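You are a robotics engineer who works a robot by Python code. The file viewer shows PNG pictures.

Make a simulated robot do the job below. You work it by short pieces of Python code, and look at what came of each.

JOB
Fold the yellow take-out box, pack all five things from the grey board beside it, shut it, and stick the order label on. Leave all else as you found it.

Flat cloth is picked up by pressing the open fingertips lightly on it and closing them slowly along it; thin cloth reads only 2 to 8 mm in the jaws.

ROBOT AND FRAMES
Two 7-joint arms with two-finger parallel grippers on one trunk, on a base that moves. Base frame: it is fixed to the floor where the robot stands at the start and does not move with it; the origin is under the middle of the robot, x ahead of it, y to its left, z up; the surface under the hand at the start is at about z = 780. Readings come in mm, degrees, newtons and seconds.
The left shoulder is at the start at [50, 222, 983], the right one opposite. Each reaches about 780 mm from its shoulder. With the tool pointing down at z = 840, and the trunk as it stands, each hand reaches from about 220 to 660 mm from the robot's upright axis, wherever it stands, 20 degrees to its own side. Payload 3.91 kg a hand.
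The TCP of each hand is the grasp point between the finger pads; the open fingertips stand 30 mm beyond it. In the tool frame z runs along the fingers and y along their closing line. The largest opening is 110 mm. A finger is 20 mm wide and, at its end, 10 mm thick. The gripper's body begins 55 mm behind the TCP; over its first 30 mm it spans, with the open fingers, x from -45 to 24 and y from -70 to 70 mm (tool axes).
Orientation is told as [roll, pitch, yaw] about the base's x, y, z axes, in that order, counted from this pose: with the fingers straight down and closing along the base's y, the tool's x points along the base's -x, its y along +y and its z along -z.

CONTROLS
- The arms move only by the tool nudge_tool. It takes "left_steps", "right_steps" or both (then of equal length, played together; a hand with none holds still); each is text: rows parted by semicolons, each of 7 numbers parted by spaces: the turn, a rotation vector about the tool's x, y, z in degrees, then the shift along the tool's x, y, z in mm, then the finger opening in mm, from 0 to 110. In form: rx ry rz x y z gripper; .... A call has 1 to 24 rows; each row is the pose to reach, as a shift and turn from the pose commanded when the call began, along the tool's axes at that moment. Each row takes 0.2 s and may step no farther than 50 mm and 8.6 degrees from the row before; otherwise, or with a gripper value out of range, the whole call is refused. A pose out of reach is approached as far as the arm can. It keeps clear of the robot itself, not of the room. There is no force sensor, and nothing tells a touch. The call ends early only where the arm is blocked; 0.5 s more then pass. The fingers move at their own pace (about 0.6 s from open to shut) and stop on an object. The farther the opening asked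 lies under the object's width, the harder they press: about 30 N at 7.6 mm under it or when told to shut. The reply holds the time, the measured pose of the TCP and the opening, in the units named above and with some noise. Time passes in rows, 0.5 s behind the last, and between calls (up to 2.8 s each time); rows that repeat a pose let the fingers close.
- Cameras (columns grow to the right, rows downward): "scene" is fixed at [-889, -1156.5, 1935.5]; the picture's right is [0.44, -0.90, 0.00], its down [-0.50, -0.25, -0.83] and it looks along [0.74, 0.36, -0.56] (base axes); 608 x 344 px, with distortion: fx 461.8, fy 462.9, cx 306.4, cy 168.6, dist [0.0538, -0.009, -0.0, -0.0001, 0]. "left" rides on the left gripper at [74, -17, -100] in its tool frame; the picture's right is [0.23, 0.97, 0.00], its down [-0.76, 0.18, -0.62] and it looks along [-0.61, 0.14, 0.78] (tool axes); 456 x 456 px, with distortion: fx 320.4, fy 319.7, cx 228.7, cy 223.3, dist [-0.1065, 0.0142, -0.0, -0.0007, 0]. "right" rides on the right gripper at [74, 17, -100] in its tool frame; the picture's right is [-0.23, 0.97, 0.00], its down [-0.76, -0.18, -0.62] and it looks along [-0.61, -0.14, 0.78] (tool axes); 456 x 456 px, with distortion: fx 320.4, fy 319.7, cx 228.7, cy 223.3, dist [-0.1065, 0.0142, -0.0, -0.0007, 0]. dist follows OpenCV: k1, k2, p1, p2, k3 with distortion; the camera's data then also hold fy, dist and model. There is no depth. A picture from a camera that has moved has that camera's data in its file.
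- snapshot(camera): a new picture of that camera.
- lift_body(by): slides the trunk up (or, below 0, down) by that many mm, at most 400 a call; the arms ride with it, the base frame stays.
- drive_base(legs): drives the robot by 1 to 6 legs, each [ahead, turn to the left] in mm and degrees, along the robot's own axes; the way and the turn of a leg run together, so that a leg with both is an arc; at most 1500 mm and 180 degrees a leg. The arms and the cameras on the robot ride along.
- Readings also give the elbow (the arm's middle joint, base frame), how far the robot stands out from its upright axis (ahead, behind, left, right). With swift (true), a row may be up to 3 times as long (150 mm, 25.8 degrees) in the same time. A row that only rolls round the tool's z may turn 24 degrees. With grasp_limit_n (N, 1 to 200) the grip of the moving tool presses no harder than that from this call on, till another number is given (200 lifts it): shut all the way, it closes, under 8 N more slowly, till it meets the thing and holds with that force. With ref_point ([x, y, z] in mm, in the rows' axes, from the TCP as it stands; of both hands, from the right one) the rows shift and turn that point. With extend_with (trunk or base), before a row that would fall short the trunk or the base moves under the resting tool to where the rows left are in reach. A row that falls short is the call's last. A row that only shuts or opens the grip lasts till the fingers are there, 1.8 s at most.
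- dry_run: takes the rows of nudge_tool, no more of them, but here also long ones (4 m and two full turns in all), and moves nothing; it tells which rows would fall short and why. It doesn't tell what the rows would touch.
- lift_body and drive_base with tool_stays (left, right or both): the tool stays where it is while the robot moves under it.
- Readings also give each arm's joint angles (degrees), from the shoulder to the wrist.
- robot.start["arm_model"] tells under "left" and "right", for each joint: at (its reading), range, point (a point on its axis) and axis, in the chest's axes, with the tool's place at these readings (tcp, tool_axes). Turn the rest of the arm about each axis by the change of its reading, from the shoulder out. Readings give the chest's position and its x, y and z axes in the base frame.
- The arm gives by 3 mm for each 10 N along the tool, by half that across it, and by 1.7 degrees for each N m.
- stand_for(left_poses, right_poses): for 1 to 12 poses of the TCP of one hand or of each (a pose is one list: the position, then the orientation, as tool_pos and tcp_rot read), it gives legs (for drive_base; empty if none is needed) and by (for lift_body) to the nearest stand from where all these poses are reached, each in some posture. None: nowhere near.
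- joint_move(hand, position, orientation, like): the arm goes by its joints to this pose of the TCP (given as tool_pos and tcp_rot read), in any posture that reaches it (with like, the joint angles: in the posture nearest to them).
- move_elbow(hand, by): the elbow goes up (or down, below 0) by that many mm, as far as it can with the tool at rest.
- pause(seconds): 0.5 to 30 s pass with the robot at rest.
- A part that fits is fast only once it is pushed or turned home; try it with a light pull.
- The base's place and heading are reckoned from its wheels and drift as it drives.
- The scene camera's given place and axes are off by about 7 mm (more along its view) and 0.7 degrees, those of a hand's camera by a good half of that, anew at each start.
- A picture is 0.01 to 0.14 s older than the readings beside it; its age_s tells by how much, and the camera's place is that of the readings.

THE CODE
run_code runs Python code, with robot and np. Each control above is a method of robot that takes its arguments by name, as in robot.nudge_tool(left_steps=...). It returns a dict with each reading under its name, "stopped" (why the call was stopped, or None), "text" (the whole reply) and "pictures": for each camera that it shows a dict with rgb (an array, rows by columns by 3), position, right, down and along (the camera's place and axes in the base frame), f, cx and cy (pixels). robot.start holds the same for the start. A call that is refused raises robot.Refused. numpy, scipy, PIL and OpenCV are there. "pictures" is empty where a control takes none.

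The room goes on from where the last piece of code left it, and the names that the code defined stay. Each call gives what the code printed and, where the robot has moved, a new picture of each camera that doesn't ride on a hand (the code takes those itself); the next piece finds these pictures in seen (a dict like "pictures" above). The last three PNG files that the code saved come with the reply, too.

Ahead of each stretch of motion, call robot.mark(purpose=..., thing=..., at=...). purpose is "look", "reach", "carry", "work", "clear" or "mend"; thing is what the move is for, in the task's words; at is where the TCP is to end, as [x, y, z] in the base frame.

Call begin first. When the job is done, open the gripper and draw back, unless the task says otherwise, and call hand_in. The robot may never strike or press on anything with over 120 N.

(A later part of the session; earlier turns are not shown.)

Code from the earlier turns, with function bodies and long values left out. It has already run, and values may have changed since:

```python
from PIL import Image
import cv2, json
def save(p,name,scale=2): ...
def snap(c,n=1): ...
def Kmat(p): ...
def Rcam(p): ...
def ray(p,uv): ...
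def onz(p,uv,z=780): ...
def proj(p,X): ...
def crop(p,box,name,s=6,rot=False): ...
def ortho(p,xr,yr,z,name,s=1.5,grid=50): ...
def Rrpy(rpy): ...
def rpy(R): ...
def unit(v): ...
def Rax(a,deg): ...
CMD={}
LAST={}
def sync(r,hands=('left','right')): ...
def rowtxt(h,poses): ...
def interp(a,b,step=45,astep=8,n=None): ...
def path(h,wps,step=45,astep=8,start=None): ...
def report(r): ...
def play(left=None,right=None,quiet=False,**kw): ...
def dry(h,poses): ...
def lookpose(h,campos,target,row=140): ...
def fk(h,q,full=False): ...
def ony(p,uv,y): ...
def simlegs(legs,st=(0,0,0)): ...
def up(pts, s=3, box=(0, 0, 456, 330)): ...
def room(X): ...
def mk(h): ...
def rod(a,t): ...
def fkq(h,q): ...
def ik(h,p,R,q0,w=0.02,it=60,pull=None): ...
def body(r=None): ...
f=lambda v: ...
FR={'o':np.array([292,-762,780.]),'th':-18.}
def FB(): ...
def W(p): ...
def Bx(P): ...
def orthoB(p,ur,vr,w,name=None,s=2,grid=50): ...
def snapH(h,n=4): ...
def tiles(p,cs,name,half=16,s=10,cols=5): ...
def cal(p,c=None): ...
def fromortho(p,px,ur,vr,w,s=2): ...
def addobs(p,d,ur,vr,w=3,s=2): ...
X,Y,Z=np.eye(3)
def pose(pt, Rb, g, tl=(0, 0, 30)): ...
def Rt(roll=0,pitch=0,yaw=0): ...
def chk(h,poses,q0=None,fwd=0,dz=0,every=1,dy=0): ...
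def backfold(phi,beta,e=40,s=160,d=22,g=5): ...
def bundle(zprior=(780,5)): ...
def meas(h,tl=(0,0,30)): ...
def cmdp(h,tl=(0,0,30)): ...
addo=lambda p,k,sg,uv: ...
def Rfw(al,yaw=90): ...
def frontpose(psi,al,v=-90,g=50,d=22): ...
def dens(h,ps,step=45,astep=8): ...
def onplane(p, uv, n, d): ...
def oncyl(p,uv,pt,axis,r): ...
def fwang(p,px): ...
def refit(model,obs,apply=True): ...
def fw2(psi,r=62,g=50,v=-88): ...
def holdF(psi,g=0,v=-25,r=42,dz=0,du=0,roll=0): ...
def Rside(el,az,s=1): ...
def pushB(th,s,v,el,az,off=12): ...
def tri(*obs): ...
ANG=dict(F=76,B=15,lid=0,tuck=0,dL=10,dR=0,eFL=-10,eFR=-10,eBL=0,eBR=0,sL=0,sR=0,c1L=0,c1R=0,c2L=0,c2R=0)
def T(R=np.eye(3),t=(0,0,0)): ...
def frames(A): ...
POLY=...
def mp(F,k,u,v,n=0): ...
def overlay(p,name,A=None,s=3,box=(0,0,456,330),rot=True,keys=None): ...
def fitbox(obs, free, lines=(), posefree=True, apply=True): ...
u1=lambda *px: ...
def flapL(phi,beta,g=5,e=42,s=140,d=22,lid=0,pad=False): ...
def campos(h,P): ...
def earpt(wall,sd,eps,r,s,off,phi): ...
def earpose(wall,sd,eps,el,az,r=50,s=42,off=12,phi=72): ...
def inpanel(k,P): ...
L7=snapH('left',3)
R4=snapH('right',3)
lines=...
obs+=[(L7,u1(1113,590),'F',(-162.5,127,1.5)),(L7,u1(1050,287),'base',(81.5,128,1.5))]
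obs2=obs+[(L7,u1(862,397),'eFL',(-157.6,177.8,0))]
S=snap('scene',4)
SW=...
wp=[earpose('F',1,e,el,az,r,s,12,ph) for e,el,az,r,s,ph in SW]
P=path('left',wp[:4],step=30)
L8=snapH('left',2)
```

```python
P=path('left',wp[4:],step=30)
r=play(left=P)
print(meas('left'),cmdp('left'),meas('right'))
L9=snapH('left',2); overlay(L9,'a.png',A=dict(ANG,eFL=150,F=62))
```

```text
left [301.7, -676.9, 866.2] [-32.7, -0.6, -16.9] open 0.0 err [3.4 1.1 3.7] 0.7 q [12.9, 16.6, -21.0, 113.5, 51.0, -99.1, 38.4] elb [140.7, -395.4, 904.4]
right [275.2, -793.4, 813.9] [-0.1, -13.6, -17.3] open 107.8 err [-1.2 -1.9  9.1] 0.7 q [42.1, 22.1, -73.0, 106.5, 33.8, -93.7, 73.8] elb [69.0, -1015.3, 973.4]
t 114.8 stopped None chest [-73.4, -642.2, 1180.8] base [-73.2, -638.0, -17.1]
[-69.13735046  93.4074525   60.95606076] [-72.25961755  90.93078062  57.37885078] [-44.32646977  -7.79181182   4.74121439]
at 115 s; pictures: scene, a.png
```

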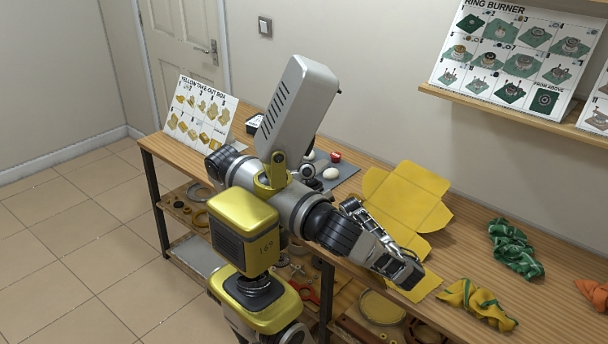

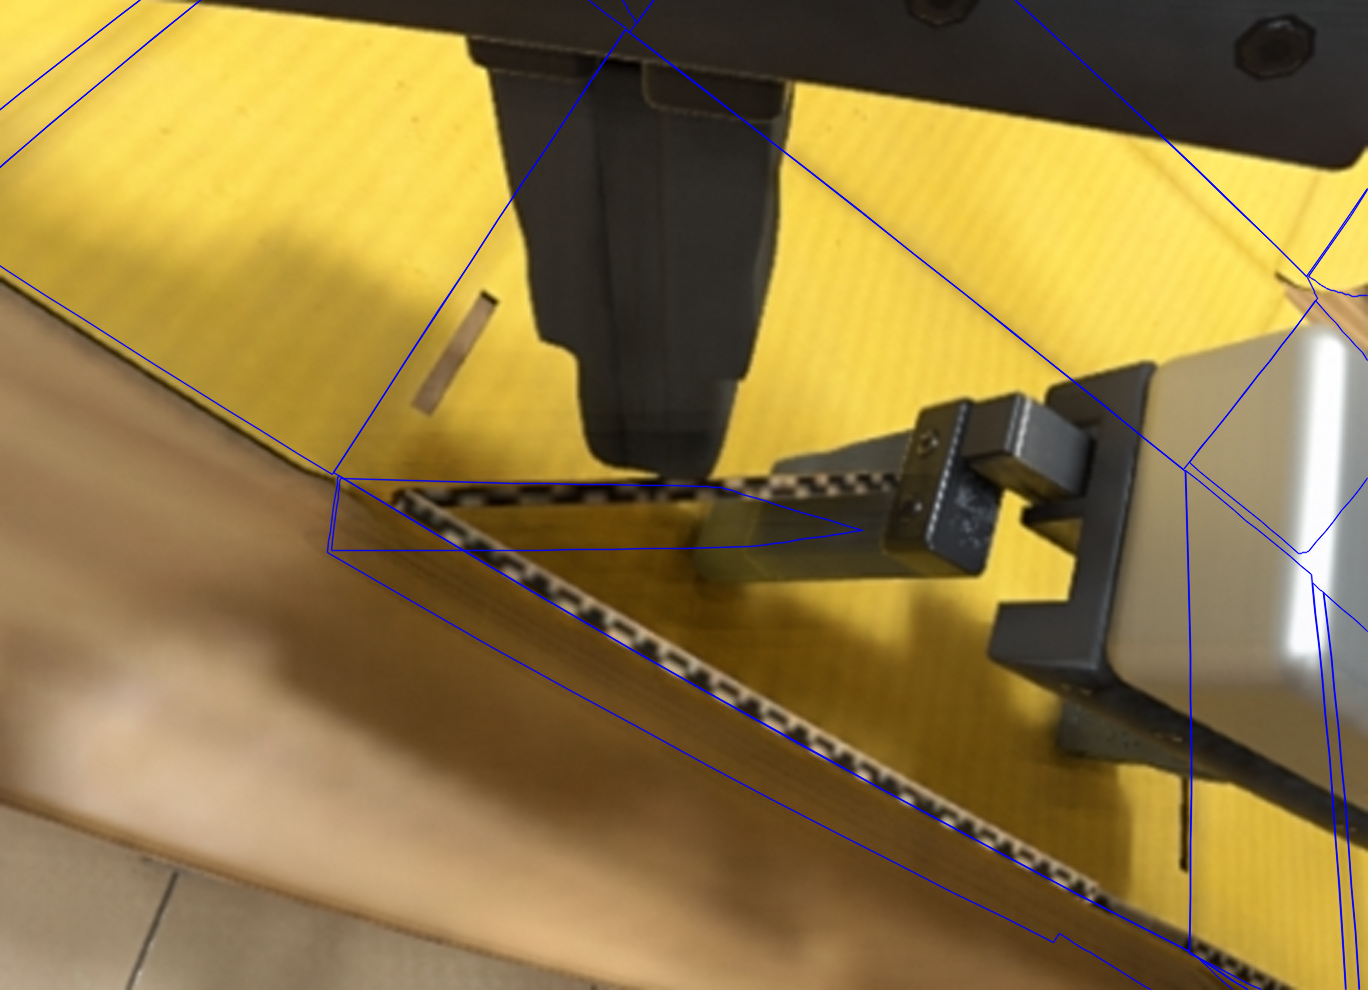

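```python
def gboxes(h,g):
    s=1 if h=='left' else -1; B={}
    for n,k in (('+',1),('-',-1)):
        yy=lambda a,b: tuple(sorted((k*(g/2+a),k*(g/2+b))))
        B['tip'+n]=((-10,10),yy(0,10),(5,30))
        B['fin'+n]=((-11,11),yy(0,15),(-28,5))
        B['blk'+n]=((-14,14),yy(2,22),(-42,-28))
        B['lnk'+n]=((-14,14),yy(-6,16),(-55,-42))
    B['body']=((-45,24),(-70,70),(-85,-55))
    B['body2']=((-48,48),(-55,55),(-140,-85))
    B['cam']=((40,98),(-17*s-24,-17*s+24),(-130,-88))
    B['wrist']=((-45,45),(-45,45),(-230,-140))
    return B
def drawgrip(p,h,tp,tR,g,name,s=3,box=(0,0,456,330),rot=True):
    c=cal(p) if 'hand' in p else p
    a=cv2.resize(np.clip(p['rgb'],0,255).astype(np.uint8)[box[1]:box[3],box[0]:box[2]],None,fx=s,fy=s,interpolation=cv2.INTER_CUBIC)
    import itertools
    for k,b in gboxes(h,g).items():
        C=np.array(list(itertools.product(*b)),float)
        for i in range(8):
            for j in range(i):
                if (C[i]!=C[j]).sum()==1:
                    pts=tp+np.linspace(C[i],C[j],8)@tR.T; uv=proj(c,pts); q=(uv-box[:2]+.5)*s
                    for m in range(7):
                        if uv[m,0]>-900 and uv[m+1,0]>-900 and np.abs(q[m:m+2]).max()<5000: cv2.line(a,tuple(q[m].astype(int)),tuple(q[m+1].astype(int)),(255,0,0),1,cv2.LINE_AA)
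    Image.fromarray(np.ascontiguousarray(a[::-1,::-1] if rot else a)).save(name)
drawgrip(L9,'right',np.array(LAST['right_tool_pos']),Rrpy(LAST['right_tcp_rot']),108,'a.png')
R5=snapH('right',3); crop(R5,(0,0,456,456),'b.png',s=2,rot=True)
for h in ('left','right'): print([j['range'] for j in robot.start['arm_model'][h]['joints']] if 'joints' in robot.start['arm_model'][h] else robot.start['arm_model'][h])
```

```text
{'at': [131.11, 58.06, -97.34, 94.95, -64.75, 115.16, -138.81], 'range': [[-66.0, 170.0], [-23.0, 147.0], [-147.0, 147.0], [2.0, 144.0], [-164.0, 164.0], [-115.0, 115.0], [-172.0, 172.0]], 'point': [[50.0, 157.8, 0.0], [50.0, 222.2, 0.0], [85.6, 298.0, 31.0], [183.0, 464.3, 112.6], [254.9, 425.4, 159.6], [388.3, 308.7, 242.9], [388.3, 308.7, 187.9]], 'axis': [[0.0, -1.0, 0.0], [-0.6575, 0.0, 0.7535], [-0.3986, -0.8486, -0.3478], [0.5703, 0.0676, -0.8186], [-0.6811, 0.596, -0.4253], [0.6585, 0.7526, -0.0001], [-0.0001, 0.0002, 1.0]], 'slides': [False, False, False, False, False, False, False], 'tcp': [388.3, 308.6, 52.9], 'tool_axes': [[-1.0, 0.0, -0.0001], [0.0, 1.0, -0.0002], [0.0001, -0.0002, -1.0]]}
{'at': [-2.24, 121.35, 31.43, 106.57, -50.57, 104.25, -148.63], 'range': [[-66.0, 170.0], [-23.0, 147.0], [-147.0, 147.0], [2.0, 144.0], [-164.0, 164.0], [-115.0, 115.0], [-172.0, 172.0]], 'point': [[50.0, -157.8, 0.0], [50.0, -222.2, 0.0], [51.8, -298.5, 46.4], [73.5, -471.0, 163.0], [155.1, -439.4, 198.0], [317.3, -340.8, 246.2], [317.3, -340.8, 191.2]], 'axis': [[0.0, -1.0, 0.0], [-0.9992, 0.0, 0.0391], [0.0203, -0.854, 0.5199], [-0.4926, 0.444, 0.7485], [0.8281, 0.5036, 0.2463], [-0.5195, 0.8544, -0.0001], [0.0002, 0.0, -1.0]], 'slides': [False, False, False, False, False, False, False], 'tcp': [317.3, -340.8, 56.2], 'tool_axes': [[-1.0, 0.0012, -0.0002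], [0.0012, 1.0, 0.0], [0.0002, 0.0, -1.0]]}
at 115 s; pictures: a.png, b.png
```

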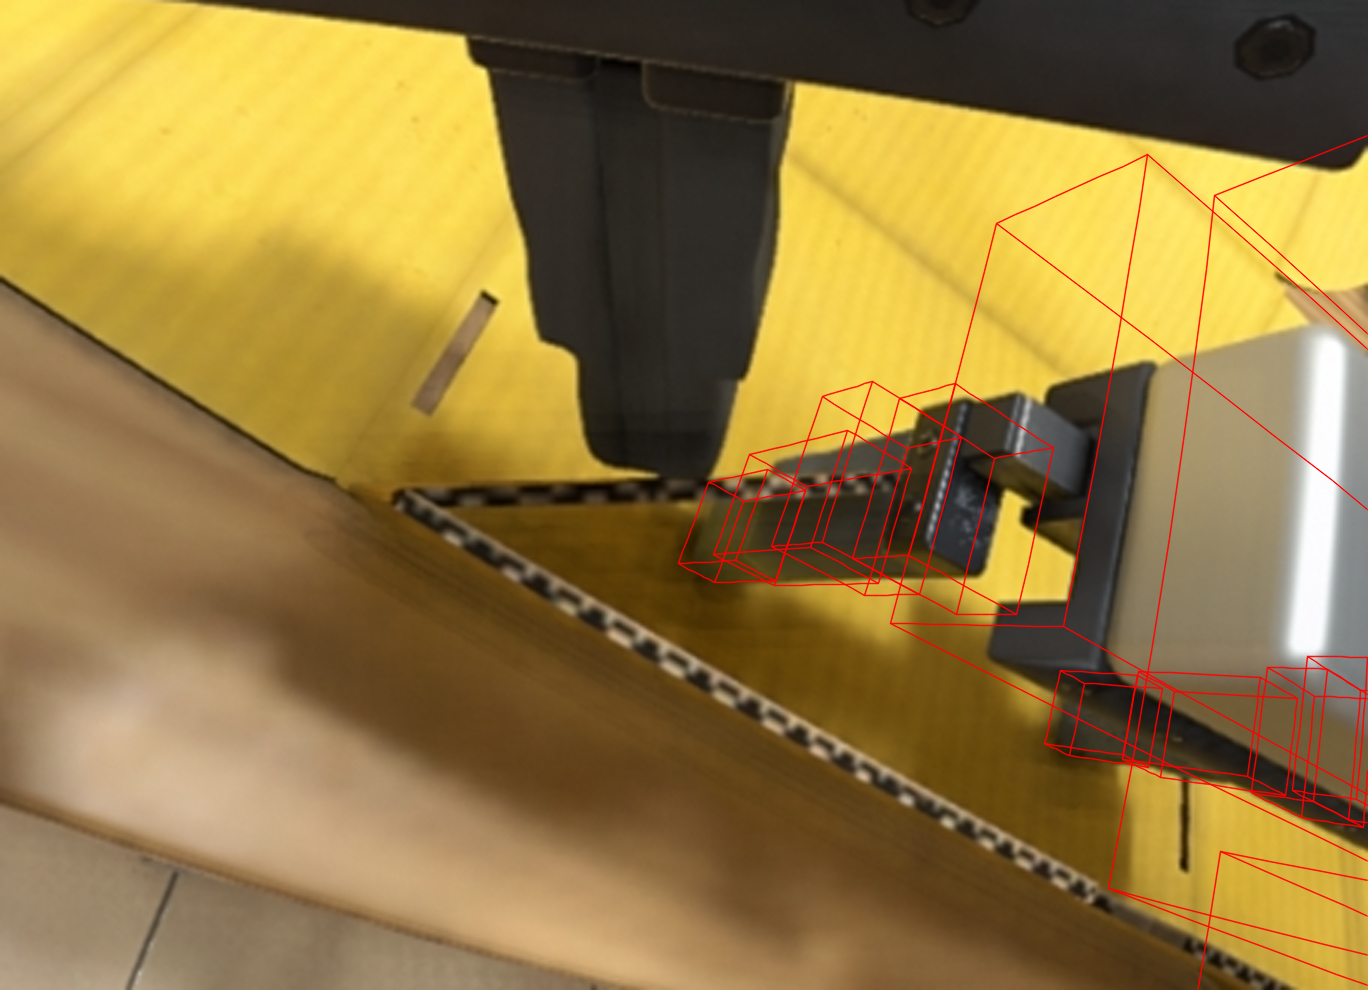

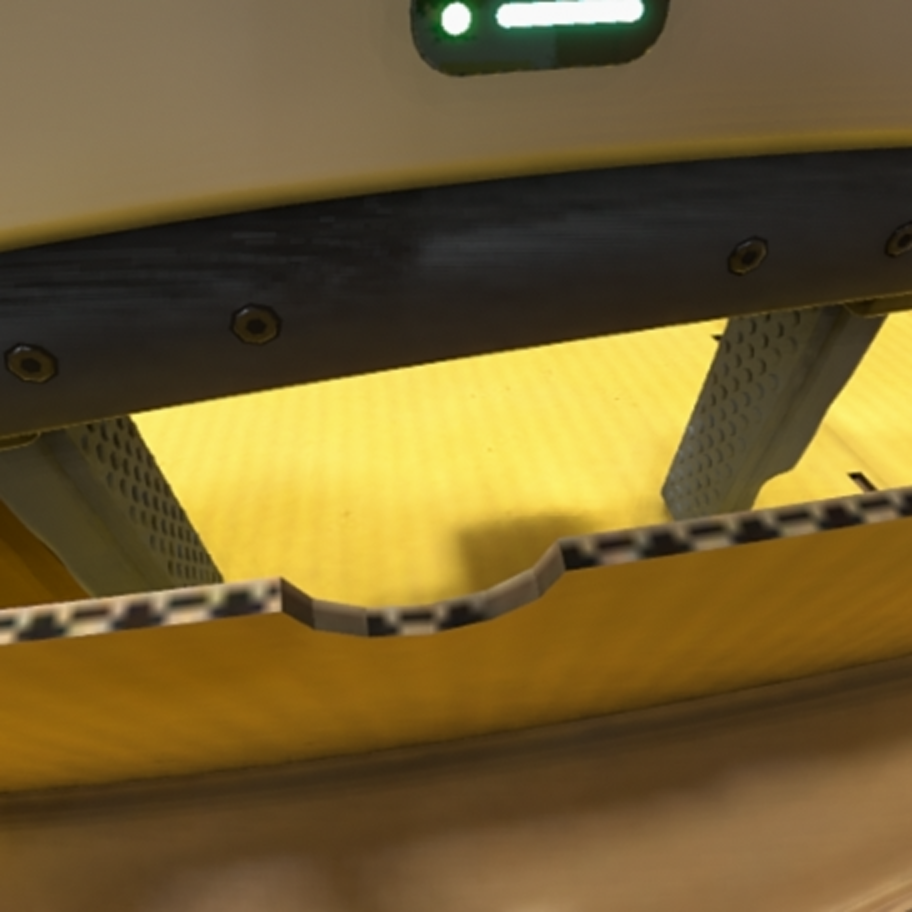

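```python
def gboxes(h,g):
    s=1 if h=='left' else -1; B={}
    for n,k in (('+',1),('-',-1)):
        yy=lambda a,b: tuple(sorted((k*(g/2+a),k*(g/2+b))))
        B['tip'+n]=((-10,10),yy(0,10),(8,30))
        B['fin'+n]=((-11,11),yy(0,15),(-38,8))
        B['blk'+n]=((-14,14),yy(0,19),(-55,-38))
    w=max(58,g/2+16)
    B['body']=((-45,24),(-w,w),(-85,-55))
    B['body2']=((-48,45),(-58,58),(-140,-85))
    B['cam']=((40,98),(-17*s-24,-17*s+24),(-135,-88))
    B['wrist']=((-45,45),(-45,45),(-230,-140))
    return B
from matplotlib.path import Path as MPath
```

```text
Traceback (most recent call last):
  File "code78", line 14, in <module>
    from matplotlib.path import Path as MPath
ModuleNotFoundError: No module named 'matplotlib'
at 115 s; pictures: none, as the robot has not moved
```

```python
PS={}
for k,pl in POLY.items():
    a=np.array(pl,np.float32); pts=[]
    for i in range(len(a)):
        b=a[(i+1)%len(a)]; n=max(2,int(np.linalg.norm(b-a[i])/3)); pts+=list(np.linspace(a[i],b,n))
    for u in np.arange(a[:,0].min(),a[:,0].max(),6):
        for v in np.arange(a[:,1].min(),a[:,1].max(),6):
            if cv2.pointPolygonTest(a,(float(u),float(v)),False)>0: pts.append((u,v))
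    PS[k]=np.c_[np.array(pts),np.zeros(len(pts)),np.ones(len(pts))]
def clear(h,ps,A=None,lim=12,skip=(),TB=None,pr=True,tag=''):
    # clearances (mm, to the panel's face) between gripper parts and panels; TB: extra box transform in the box frame
    F=frames(dict(ANG,**(A or {}))); p=Bx(ps[0]); R=FB().T@ps[1]; out=[]
    G=gboxes(h,ps[2])
    for k,P in PS.items():
        if k in skip: continue
        M=F[k] if TB is None else TB@F[k]
        q=((P@M.T)[:,:3]-p)@R
        best={}
        for n,b in G.items():
            b=np.array(b,float); d=np.maximum(b[:,0]-q,q-b[:,1]); sd=np.linalg.norm(np.maximum(d,0),axis=1)+np.minimum(d.max(1),0)
            m=sd.min()-1.5
            if m<lim: best[n]=round(float(m))
        if best: out.append(k+':'+','.join(f'{n}{v:+d}' for n,v in best.items()))
    import itertools
    zt={n:min((p+R@np.array(c))[2] for c in itertools.product(*b)) for n,b in G.items()}
    zz=','.join(f'{n}{round(v):+d}' for n,v in zt.items() if v<lim)
    if zz: out.append('table:'+zz)
    if pr: print(tag,' '.join(out))
    return out
def hh(pl,pr_):
    # least distance between the two grippers
    import itertools
    best=(1e9,)
    for (ha,a),(hb,b) in ((('left',pl),('right',pr_)),(('right',pr_),('left',pl))):
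        for na,ba in gboxes(ha,a[2]).items():
            g=np.array(list(itertools.product(*[np.linspace(x0,x1,5) for x0,x1 in ba])))
            q=((a[0]+g@a[1].T)-b[0])@b[1]
            for nb,bb in gboxes(hb,b[2]).items():
                bb=np.array(bb,float); d=np.maximum(bb[:,0]-q,q-bb[:,1]); m=(np.linalg.norm(np.maximum(d,0),axis=1)+np.minimum(d.max(1),0)).min()
                if m<best[0]: best=(round(float(m)),ha+'.'+na,hb+'.'+nb)
    return best
def earhold(Bang,g,a=16,ut=32,zt=5.5,Bend=87,v=126,up_=0):
    # left hand on the left back ear; rigid with the back wall
    Rb=Rt(pitch=-a); t=np.array([ut,v,zt]); Q=Rax(Y,Bend-Bang); hp=np.array([81.5,0,1.5])
    Rb=Q@Rb
    return pose(hp+Q@(t-hp)-up_*Rb[:,2],Rb,g)
print(Rt(pitch=-16)[:,2])
for Bang in (48,60,75,87):
    ps=earhold(Bang,3); print(Bang,Bx(ps[0]).round(),hh(ps,CMD['right']))
    clear('left',ps,dict(B=Bang,eBL=90,eFL=74,F=75),skip=('eBL',))
    chk('left',[ps]*3,every=5)
```

```text
[ 0.27563736  0.         -0.9612617 ]
48 [ 57. 126.  63.] (54, 'left.cam', 'right.body2')
 
0 [  57.   -4.  -36.   38.   36. -112.   22.] err 0.0 0.0 elb [ 307.  188. -147.]
2 [  57.   -4.  -36.   38.   36. -112.   22.] err 0.0 0.0 elb [ 307.  188. -147.]
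60 [ 45. 126.  57.] (32, 'left.cam', 'right.body2')
 
0 [  45.    2.  -36.   64.   31. -111.   28.] err 0.0 0.0 elb [ 273.  220. -198.]
2 [  45.    1.  -34.   64.   29. -112.   27.] err 0.0 0.0 elb [ 271.  216. -200.]
75 [ 32. 126.  46.] (17, 'right.body', 'left.body2')
 
0 [  35.    7.  -37.   84.   25. -104.   32.] err 0.0 0.0 elb [ 232.  249. -235.]
2 [  32.    4.  -32.   84.   19. -106.   28.] err 0.0 0.0 elb [ 223.  232. -243.]
87 [ 24. 126.  34.] (2, 'right.body', 'left.body2')
 base:tip++0,tip-+1 eFL:body+12,cam+11 sL:tip++0,tip-+2 table:tip++3,tip-+3
0 [ 27.  11. -39.  94.  16. -95.  34.] err 0.0 0.0 elb [ 196.  266. -257.]
2 [ 24.   7. -34.  94.  12. -96.  29.] err 0.0 0.0 elb [ 185.  248. -265.]
at 115 s; pictures: none, as the robot has not moved
```

```python
def earhold(Bang,g,a=19,ut=33,zt=6,Bend=87,eps=80,dv=0):
    Rb=Rax(Z,-(90-eps))@Rt(pitch=-a); t=np.array([ut,126.2+dv+(81.5-ut)*np.tan(np.radians(90-eps)),zt]); Q=Rax(Y,Bend-Bang); hp=np.array([81.5,0,1.5])
    return pose(hp+Q@(t-hp),Q@Rb,g)
for Bang in (48,87):
    ps=earhold(Bang,3); print(Bang,Bx(ps[0]).round(),hh(ps,CMD['right']))
    clear('left',ps,dict(B=Bang,eBL=80,eFL=74,F=75))
    chk('left',[ps]*3,every=5)
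wp=[pose((-52,112,80),Rside(62,4),0),pose((-25,128,108),Rside(75,0),25),pose((15,141,100),Rt(yaw=-8,pitch=0),60)]
P=path('left',wp,step=35)
for ps in P: clear('left',ps,dict(eFL=74,F=75),tag=str(hh(ps,CMD['right'])))
robot.mark(purpose='reach',thing='left back ear of the box',at=list(earhold(48,60)[0]))
r=play(left=P)
ANG['eFL']=74
L10=snapH('left',3); overlay(L10,'a.png')
```

```text
48 [ 57. 136.  64.] (72, 'left.cam', 'right.body2')
 eBL:tip+-1,fin+-1,blk+-1,tip-+0,fin-+1,blk-+1
0 [  54.   -0.  -35.   47.   38. -112.   13.] err 0.0 0.0 elb [ 299.  209. -163.]
2 [  54.   -0.  -35.   47.   38. -112.   13.] err 0.0 0.0 elb [ 299.  209. -163.]
87 [ 23. 136.  34.] (20, 'right.body', 'left.body')
 base:tip++8,tip-+0 F:cam+4 eBL:tip+-1,fin+-1,blk+-1,tip-+0,fin-+1,blk-+1 eFL:body+9,cam+7 sL:tip++0,tip-+0 table:tip++3,tip-+3
0 [ 25.  15. -38.  97.  20. -90.  25.] err 0.0 0.0 elb [ 188.  288. -256.]
2 [ 23.  12. -34.  97.  17. -91.  21.] err 0.0 0.0 elb [ 180.  273. -264.]
(26, 'left.tip-', 'right.blk+') eFL:fin++5
(36, 'left.tip-', 'right.blk+') eFL:tip++9,fin++5
(39, 'left.tip-', 'right.body') eFL:tip++5
(40, 'left.tip-', 'right.body') 
(40, 'right.body', 'left.tip-') 
(41, 'left.tip-', 'right.body') 
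(44, 'right.body2', 'left.body') 
left [391.7, -679.8, 910.4] [0.0, 0.1, -30.1] open 60.3 err [-1.4  0.5  0.4] 0.2 q [55.1, 22.8, -57.7, 93.1, 57.8, -106.3, 43.1] elb [295.7, -418.2, 1027.4]
right [275.1, -793.2, 813.9] [-0.1, -13.5, -17.4] open 107.8 err [-1.3 -1.7  9.1] 0.6 q [42.1, 21.9, -73.0, 106.2, 33.9, -93.7, 73.8] elb [69.0, -1015.3, 973.4]
t 116.7 stopped None chest [-72.8, -643.4, 1181.5] base [-73.3, -638.1, -17.1]
at 117 s; pictures: scene, a.png
```

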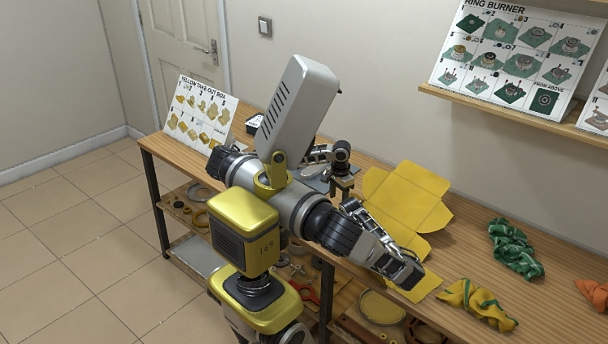

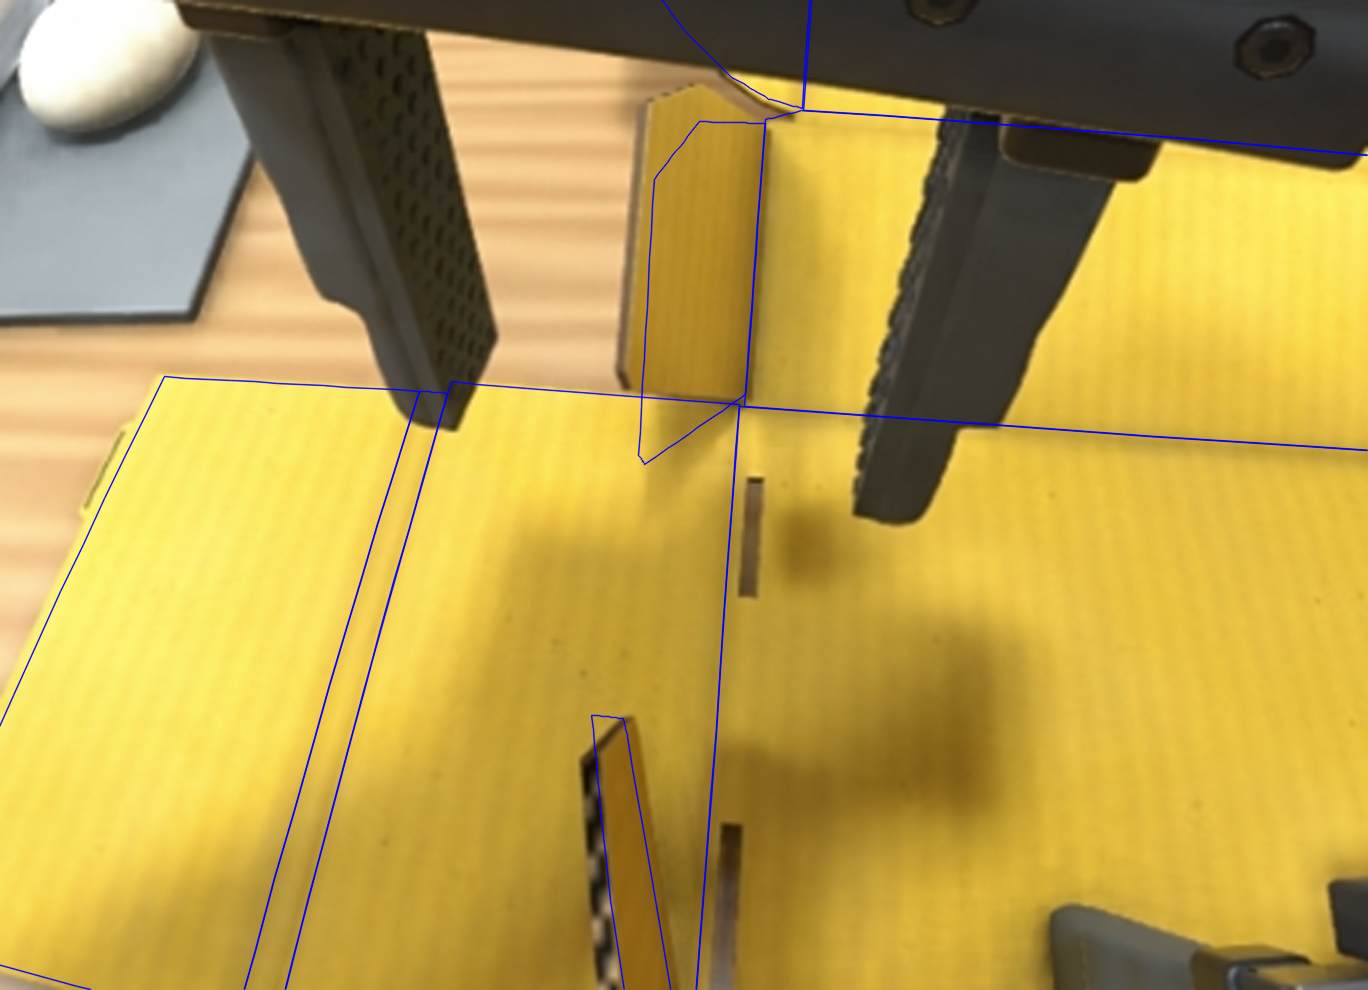

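```python
obs=[(L10,u1(755,478),'base',(59.5,122.5,1.5)),(L10,u1(748,597),'base',(26.5,122.5,1.5)),(L10,u1(732,825),'base',(-26.5,122.5,1.5)),(L10,u1(163,377),'c2L',(75.2,298,1.5)),
(L10,u1(620,372),'eBL',(88,201.5,0)),(L10,u1(647,103),'eBL',(145,201.5,0)),(L10,u1(698,84),'eBL',(157.6,177.8,0)),(L10,u1(793,116),'B',(164,117,1.5)),
(L10,u1(630,718),'eFL',(-88,201.5,0)),(L10,u1(586,762),'eFL',(-145,201.5,0))]
lines=[(L10,u1(1360,452),'base',(81.5,100,1.5),(81.5,-100,1.5))]
fitbox(obs,['B','eBL','eFL','F'],lines,apply=True)
overlay(L10,'a.png')
S=snap('scene',4); overlay(S,'b.png',s=5,box=(300,130,520,320),rot=False)
```

```text
shift [-1.1  0.4 -0.2] sd [0.7 0.5 0.2] {'B': (33.8, 0.7), 'eBL': (69.7, 0.7), 'eFL': (75.6, 0.7), 'F': (69.7, 0.9)} max res 1.7
at 117 s; pictures: a.png, b.png
```

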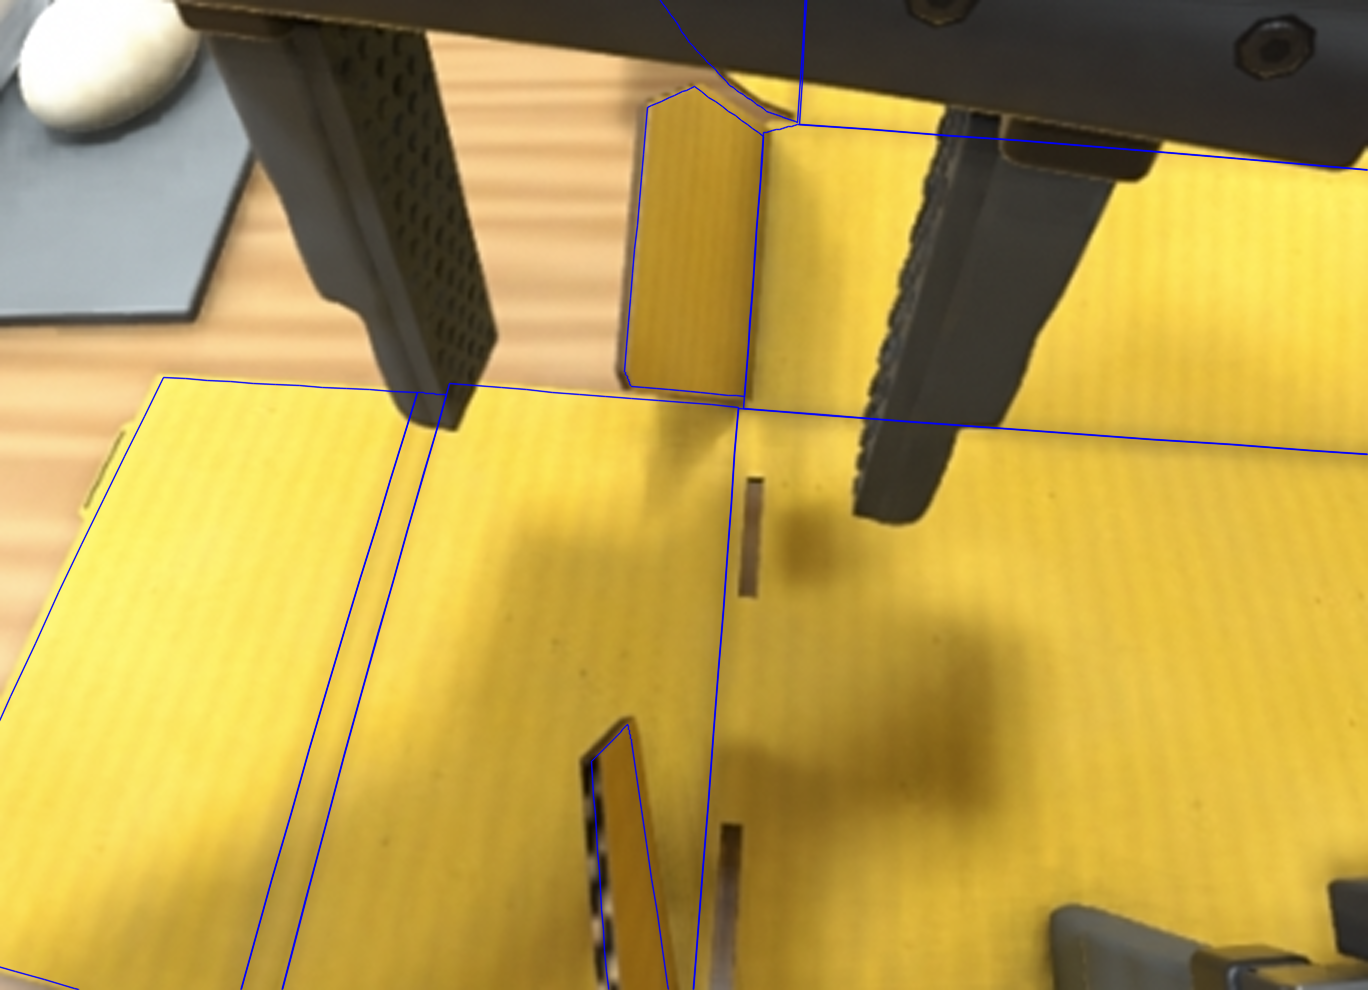

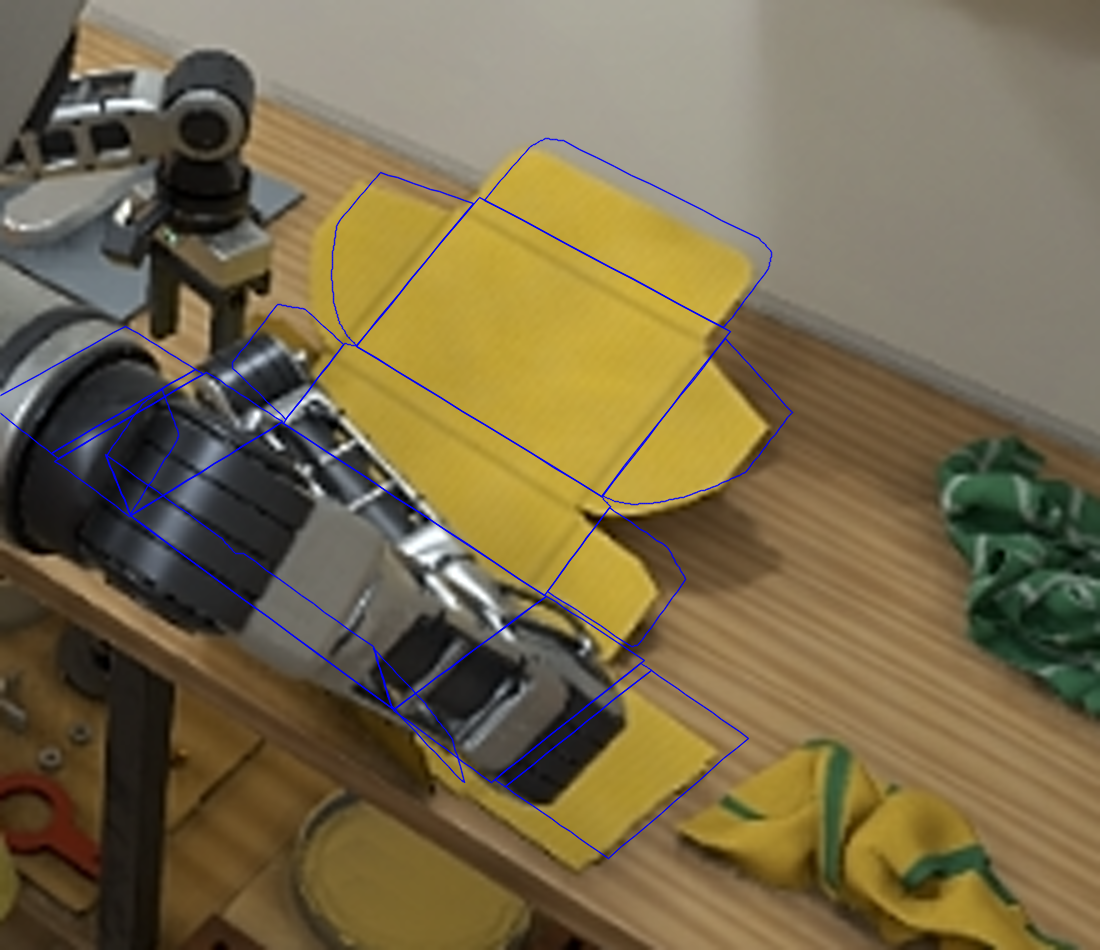

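```python
def earhold(Bang,g,lean,a=14,ut=34,zt=5.5,Bend=87,eps=80):
    Rf=Rax(Z,-(90-eps))@Rt(pitch=-a); t=np.array([ut,126.2+(81.5-ut)*np.tan(np.radians(90-eps)),zt]); c=t-28*Rf[:,2]
    Q=Rax(Y,Bend-Bang); hp=np.array([81.5,0,1.5]); n=Q@Rf[:,1]
    Rb=Rax(n,(a-lean)-(Bend-Bang))@Q@Rf
    return pose(hp+Q@(c-hp),Rb,g,tl=(0,0,2))
seq=[(34,-16),(42,-8),(50,0),(58,7),(66,12),(74,14),(81,14),(87,14)]
for Bang,l in seq:
    ps=earhold(Bang,3,l); print(Bang,Bx(ps[0]+30*ps[1][:,2]).round(),(FB().T@ps[1])[:,2].round(2),hh(ps,CMD['right']),end=' ')
    clear('left',ps,dict(B=Bang,eBL=80))
g0=earhold(34,46,-16); g0[0]=g0[0]+FB()@[0,6,0]
P=path('left',[g0],step=30)
for ps in P: clear('left',ps,tag='in')
chk('left',P+[earhold(b,3,l) for b,l in seq],every=2)
dry('left',P+[earhold(b,3,l) for b,l in seq])
```

```text
34 [ 66. 133.  37.] [-0.28 -0.1  -0.95] (78, 'left.cam', 'right.body2')  eBL:tip+-1,fin+-1,blk++0,tip-+0,fin-+1,blk-+1
42 [ 61. 133.  34.] [-0.15 -0.1  -0.98] (68, 'right.body2', 'left.cam')  eBL:tip+-1,fin+-1,blk++0,tip-+0,fin-+1,blk-+1
50 [ 57. 133.  31.] [-0.01 -0.1  -0.99] (57, 'right.body2', 'left.body2')  eBL:tip+-1,fin+-1,blk++0,tip-+0,fin-+1,blk-+1
58 [ 52. 133.  27.] [ 0.11 -0.1  -0.99] (40, 'left.body2', 'right.body')  eBL:tip+-1,fin+-1,blk++0,tip-+0,fin-+1,blk-+1
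66 [ 48. 133.  23.] [ 0.2  -0.09 -0.98] (30, 'left.body2', 'right.body')  eBL:tip+-1,fin+-1,blk+-1,tip-+0,fin-+1,blk-+1
74 [ 42. 134.  17.] [ 0.24 -0.08 -0.97] (26, 'left.body', 'right.body')  base:tip-+12 eBL:tip+-1,fin+-1,blk+-1,tip-+0,fin-+1,blk-+1 sL:tip++11,tip-+12
81 [ 38. 134.  11.] [ 0.24 -0.06 -0.97] (22, 'left.body', 'right.body')  base:tip++10,tip-+6 eBL:tip+-1,fin+-1,blk+-1,tip-+0,fin-+1,blk-+1 sL:tip++6,tip-+6 table:tip++8,tip-+9
87 [ 34. 135.   6.] [ 0.24 -0.04 -0.97] (20, 'right.body', 'left.body')  base:tip++7,tip-+0 dL:body+10,body2+6 eBL:tip+-1,fin+-1,blk+-1,tip-+0,fin-+1,blk-+1,body+11 eFL:cam+11 sL:tip++0,tip-+0 table:tip++3,tip-+3
in 
in eBL:tip++11,fin++11
in 
0 [  51.   16.  -49.   81.   52. -109.   33.] err 0.0 0.0 elb [ 284.  290. -172.]
2 [  54.    2.  -36.   47.   41. -108.   13.] err 0.0 0.0 elb [ 302.  219. -160.]
4 [  45.    2.  -28.   63.   30. -109.   14.] err 0.0 0.0 elb [ 273.  221. -198.]
6 [  32.    6.  -28.   84.   23. -102.   16.] err 0.0 0.0 elb [ 224.  242. -241.]
8 [ 26.   8. -29.  93.  18. -97.  16.] err 0.0 0.0 elb [ 195.  252. -259.]
10 [ 24.   8. -30.  93.  15. -97.  16.] err 0.0 0.0 elb [ 186.  251. -264.]
every row is in reach
at 117 s; pictures: scene
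```

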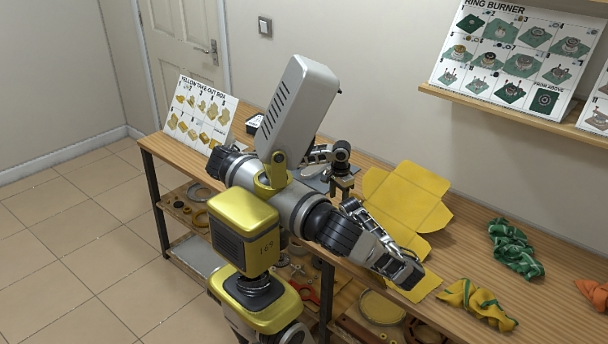

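```python
g1=earhold(34,0,-16)
r=play(left=P+[g1],grasp_limit_n=8)
print(meas('left'),cmdp('left'))
robot.mark(purpose='work',thing='back wall of the box',at=list(earhold(87,0,14)[0]))
r=play(left=path('left',[earhold(b,0,l) for b,l in seq[1:]],astep=8.4))
print(meas('left'),cmdp('left'),meas('right'))
L11=snapH('left',3); overlay(L11,'a.png',A=dict(ANG,B=87,eBL=80))
S=snap('scene',4); overlay(S,'b.png',s=5,box=(300,110,520,320),rot=False,A=dict(ANG,B=87,eBL=80))
```

```text
left [444.9, -708.2, 845.5] [-8.3, 15.2, -30.7] open 42.4 err [-0.7 -1.3  0.1] 0.2 q [62.4, 7.6, -61.1, 46.2, 66.7, -98.9, 20.5] elb [304.0, -499.9, 1053.4]
right [275.1, -793.2, 813.9] [-0.1, -13.5, -17.4] open 107.8 err [-1.3 -1.7  9.1] 0.6 q [42.2, 21.9, -73.0, 106.3, 33.9, -93.8, 73.8] elb [66.8, -1016.1, 974.1]
t 117.9 stopped None chest [-73.8, -642.6, 1181.3] base [-73.4, -638.1, -17.1]
[ 65.91854873 131.34742863  36.85273876] [ 65.91932013 132.82567758  36.80947127]
left [401.2, -690.0, 816.1] [0.2, -14.1, -32.6] open 12.3 err [-0.4 -1.1  1.5] 0.3 q [47.0, 26.9, -67.2, 93.2, 43.0, -81.6, 42.9] elb [273.4, -389.8, 1000.3]
right [275.1, -793.2, 813.9] [-0.1, -13.5, -17.4] open 107.8 err [-1.3 -1.7  9.1] 0.6 q [42.1, 21.9, -73.0, 106.2, 33.9, -93.7, 73.8] elb [72.8, -1014.7, 975.0]
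t 119.9 stopped None chest [-73.8, -642.3, 1182.8] base [-73.3, -638.1, -17.1]
[ 34.11926021 133.4991527    7.00401681] [ 34.         134.57553158   5.5       ] [-43.40155245  -8.2001942    4.72894682]
at 120 s; pictures: scene, a.png, b.png
```

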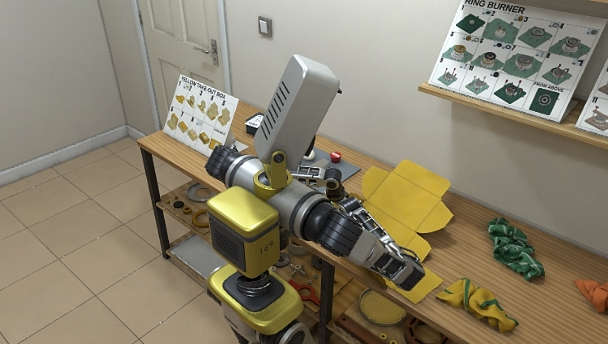

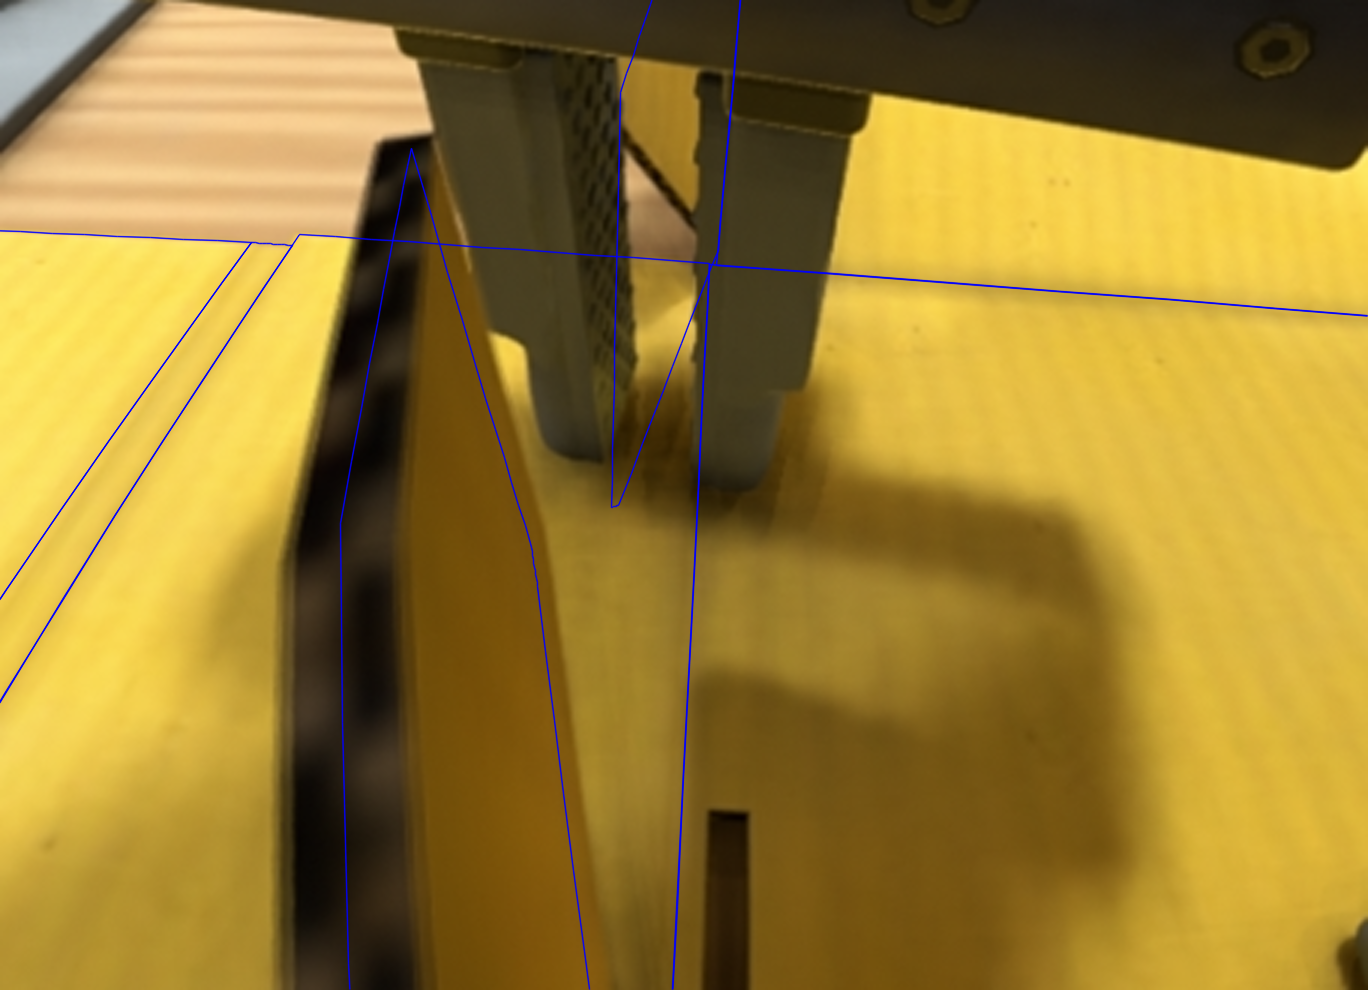

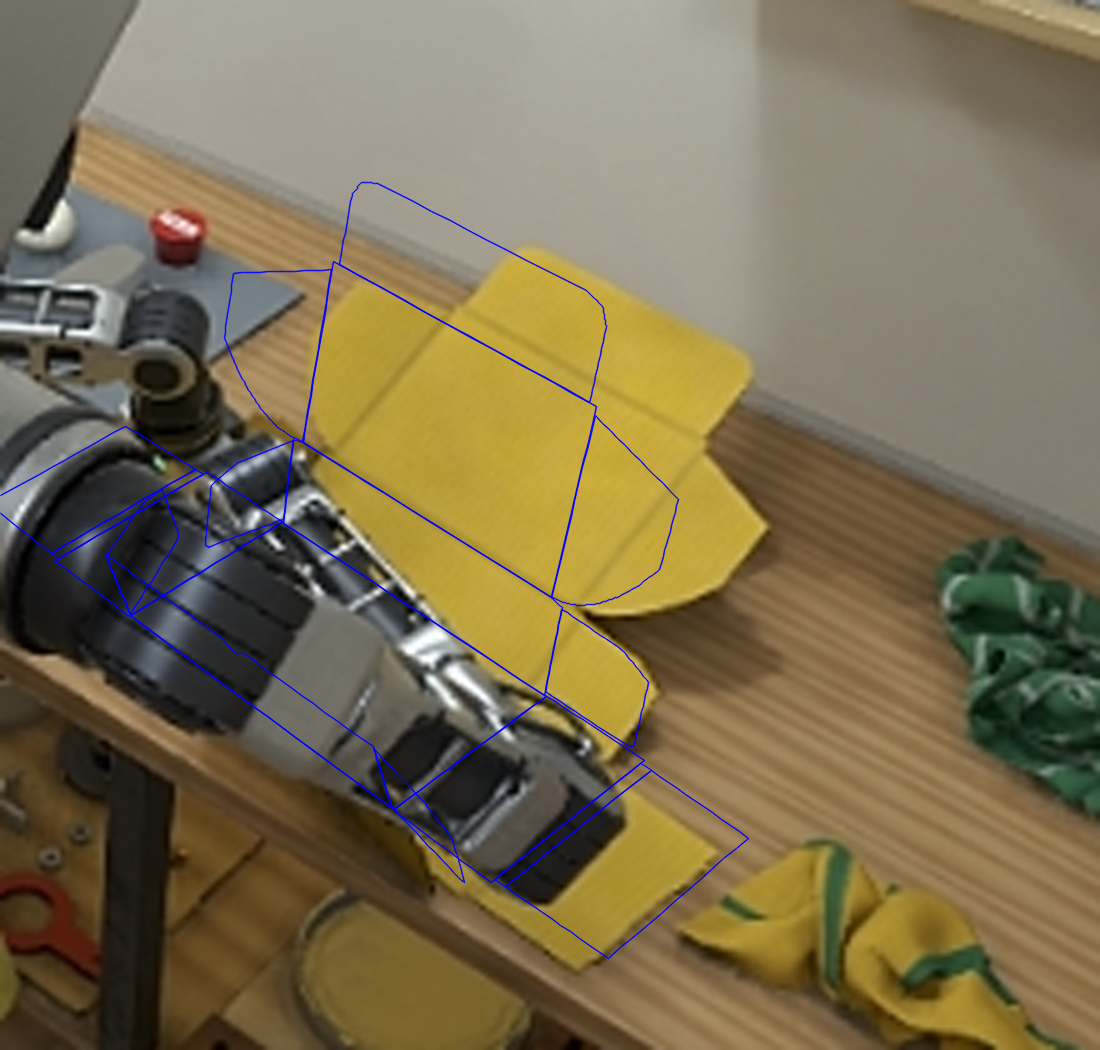

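```python
def sh(ps,d,g=None): return [ps[0]+FB()@np.array(d,float),ps[1],ps[2] if g is None else g]
P=path('left',[sh(earhold(78,40,12),(-2,6,2)),sh(earhold(55,40,3),(0,7,0)),sh(earhold(34,34,-16),(0,6,0))],step=30,astep=8.4)
for ps in P: clear('left',ps,tag='in')
robot.mark(purpose='mend',thing='left back ear of the box',at=list(g1[0]))
r=play(left=P+[earhold(34,14,-16)],grasp_limit_n=200,quiet=True)
r=play(left=[g1],grasp_limit_n=10)
L12=snapH('left',2); overlay(L12,'a.png',A=dict(ANG,eBL=80))
```

```text
in base:tip-+11 eBL:fin++9 sL:tip++10
in eBL:fin++8
in eBL:fin++9
in eBL:tip++12,fin++8
in eBL:tip++11,fin++7,blk++9
in eBL:tip++10,fin++7,blk++7
left [445.5, -707.8, 846.2] [-8.3, 15.2, -30.4] open 2.4 err [-0.1 -0.9  0.8] 0.3 q [62.2, 7.8, -61.3, 46.6, 66.7, -98.8, 21.0] elb [301.9, -501.1, 1048.6]
right [275.2, -793.1, 813.9] [-0.1, -13.4, -17.4] open 107.8 err [-1.2 -1.6  9.1] 0.5 q [42.1, 21.9, -73.0, 106.3, 33.9, -93.7, 73.8] elb [72.8, -1014.7, 975.0]
t 123.3 stopped None chest [-73.5, -642.3, 1182.7] base [-73.3, -638.1, -17.1]
at 123 s; pictures: scene, a.png
```

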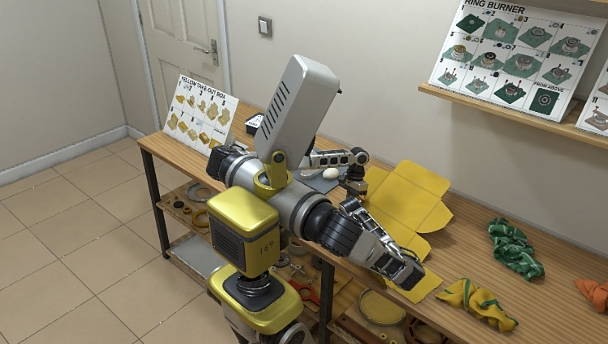

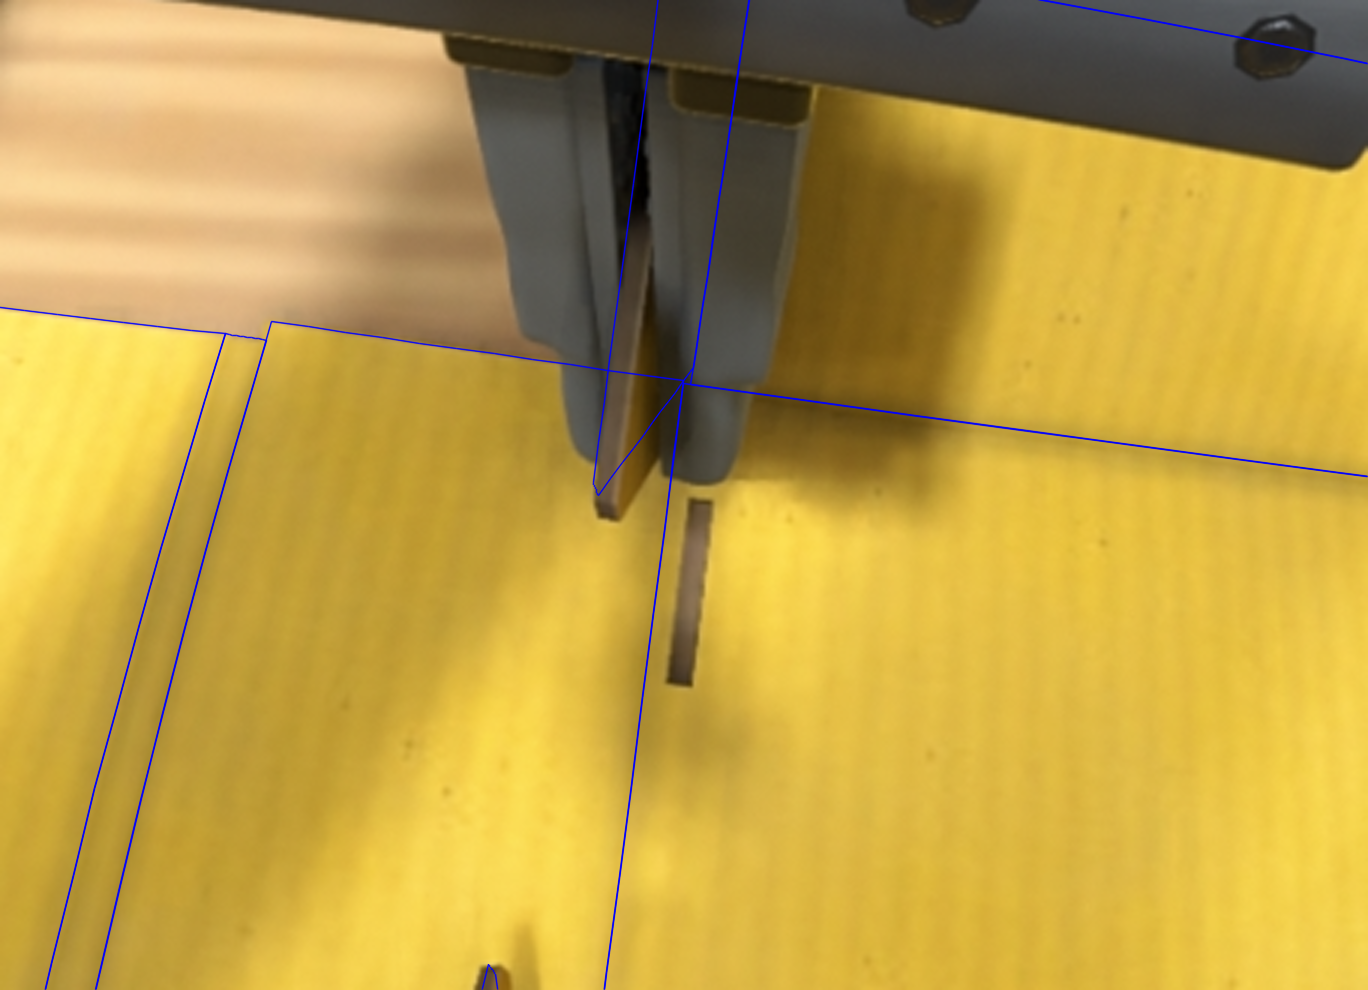

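```python
robot.mark(purpose='work',thing='back wall of the box',at=list(earhold(87,0,14)[0]))
r=play(left=path('left',[earhold(b,0,l) for b,l in seq[1:]],astep=8.4))
print(meas('left'),cmdp('left'),meas('right'))
L11=snapH('left',3); overlay(L11,'a.png',A=dict(ANG,B=87,eBL=80))
S=snap('scene',4); overlay(S,'b.png',s=5,box=(300,110,520,320),rot=False,A=dict(ANG,B=87,eBL=80))
R5=snapH('right',3); overlay(R5,'c.png',A=dict(ANG,B=87,eBL=80))
```

```text
left [401.7, -690.2, 819.4] [-0.8, -15.1, -32.1] open 3.4 err [ 0.1 -1.3  4.8] 1.3 q [47.2, 27.7, -67.2, 94.0, 43.4, -80.4, 43.4] elb [273.7, -385.4, 1001.8]
right [276.7, -793.5, 814.4] [0.1, -13.4, -17.3] open 107.9 err [ 0.3 -2.   9.6] 0.5 q [42.1, 21.9, -73.1, 106.2, 33.8, -93.6, 73.7] elb [72.8, -1014.7, 975.0]
t 125.3 stopped None chest [-74.1, -642.1, 1182.9] base [-73.4, -638.1, -17.1]
[ 35.07826309 132.9661898   10.43864439] [ 34.         134.57553158   5.5       ] [-41.86887392  -7.75622772   5.2167681 ]
at 125 s; pictures: scene, a.png, b.png, c.png
```

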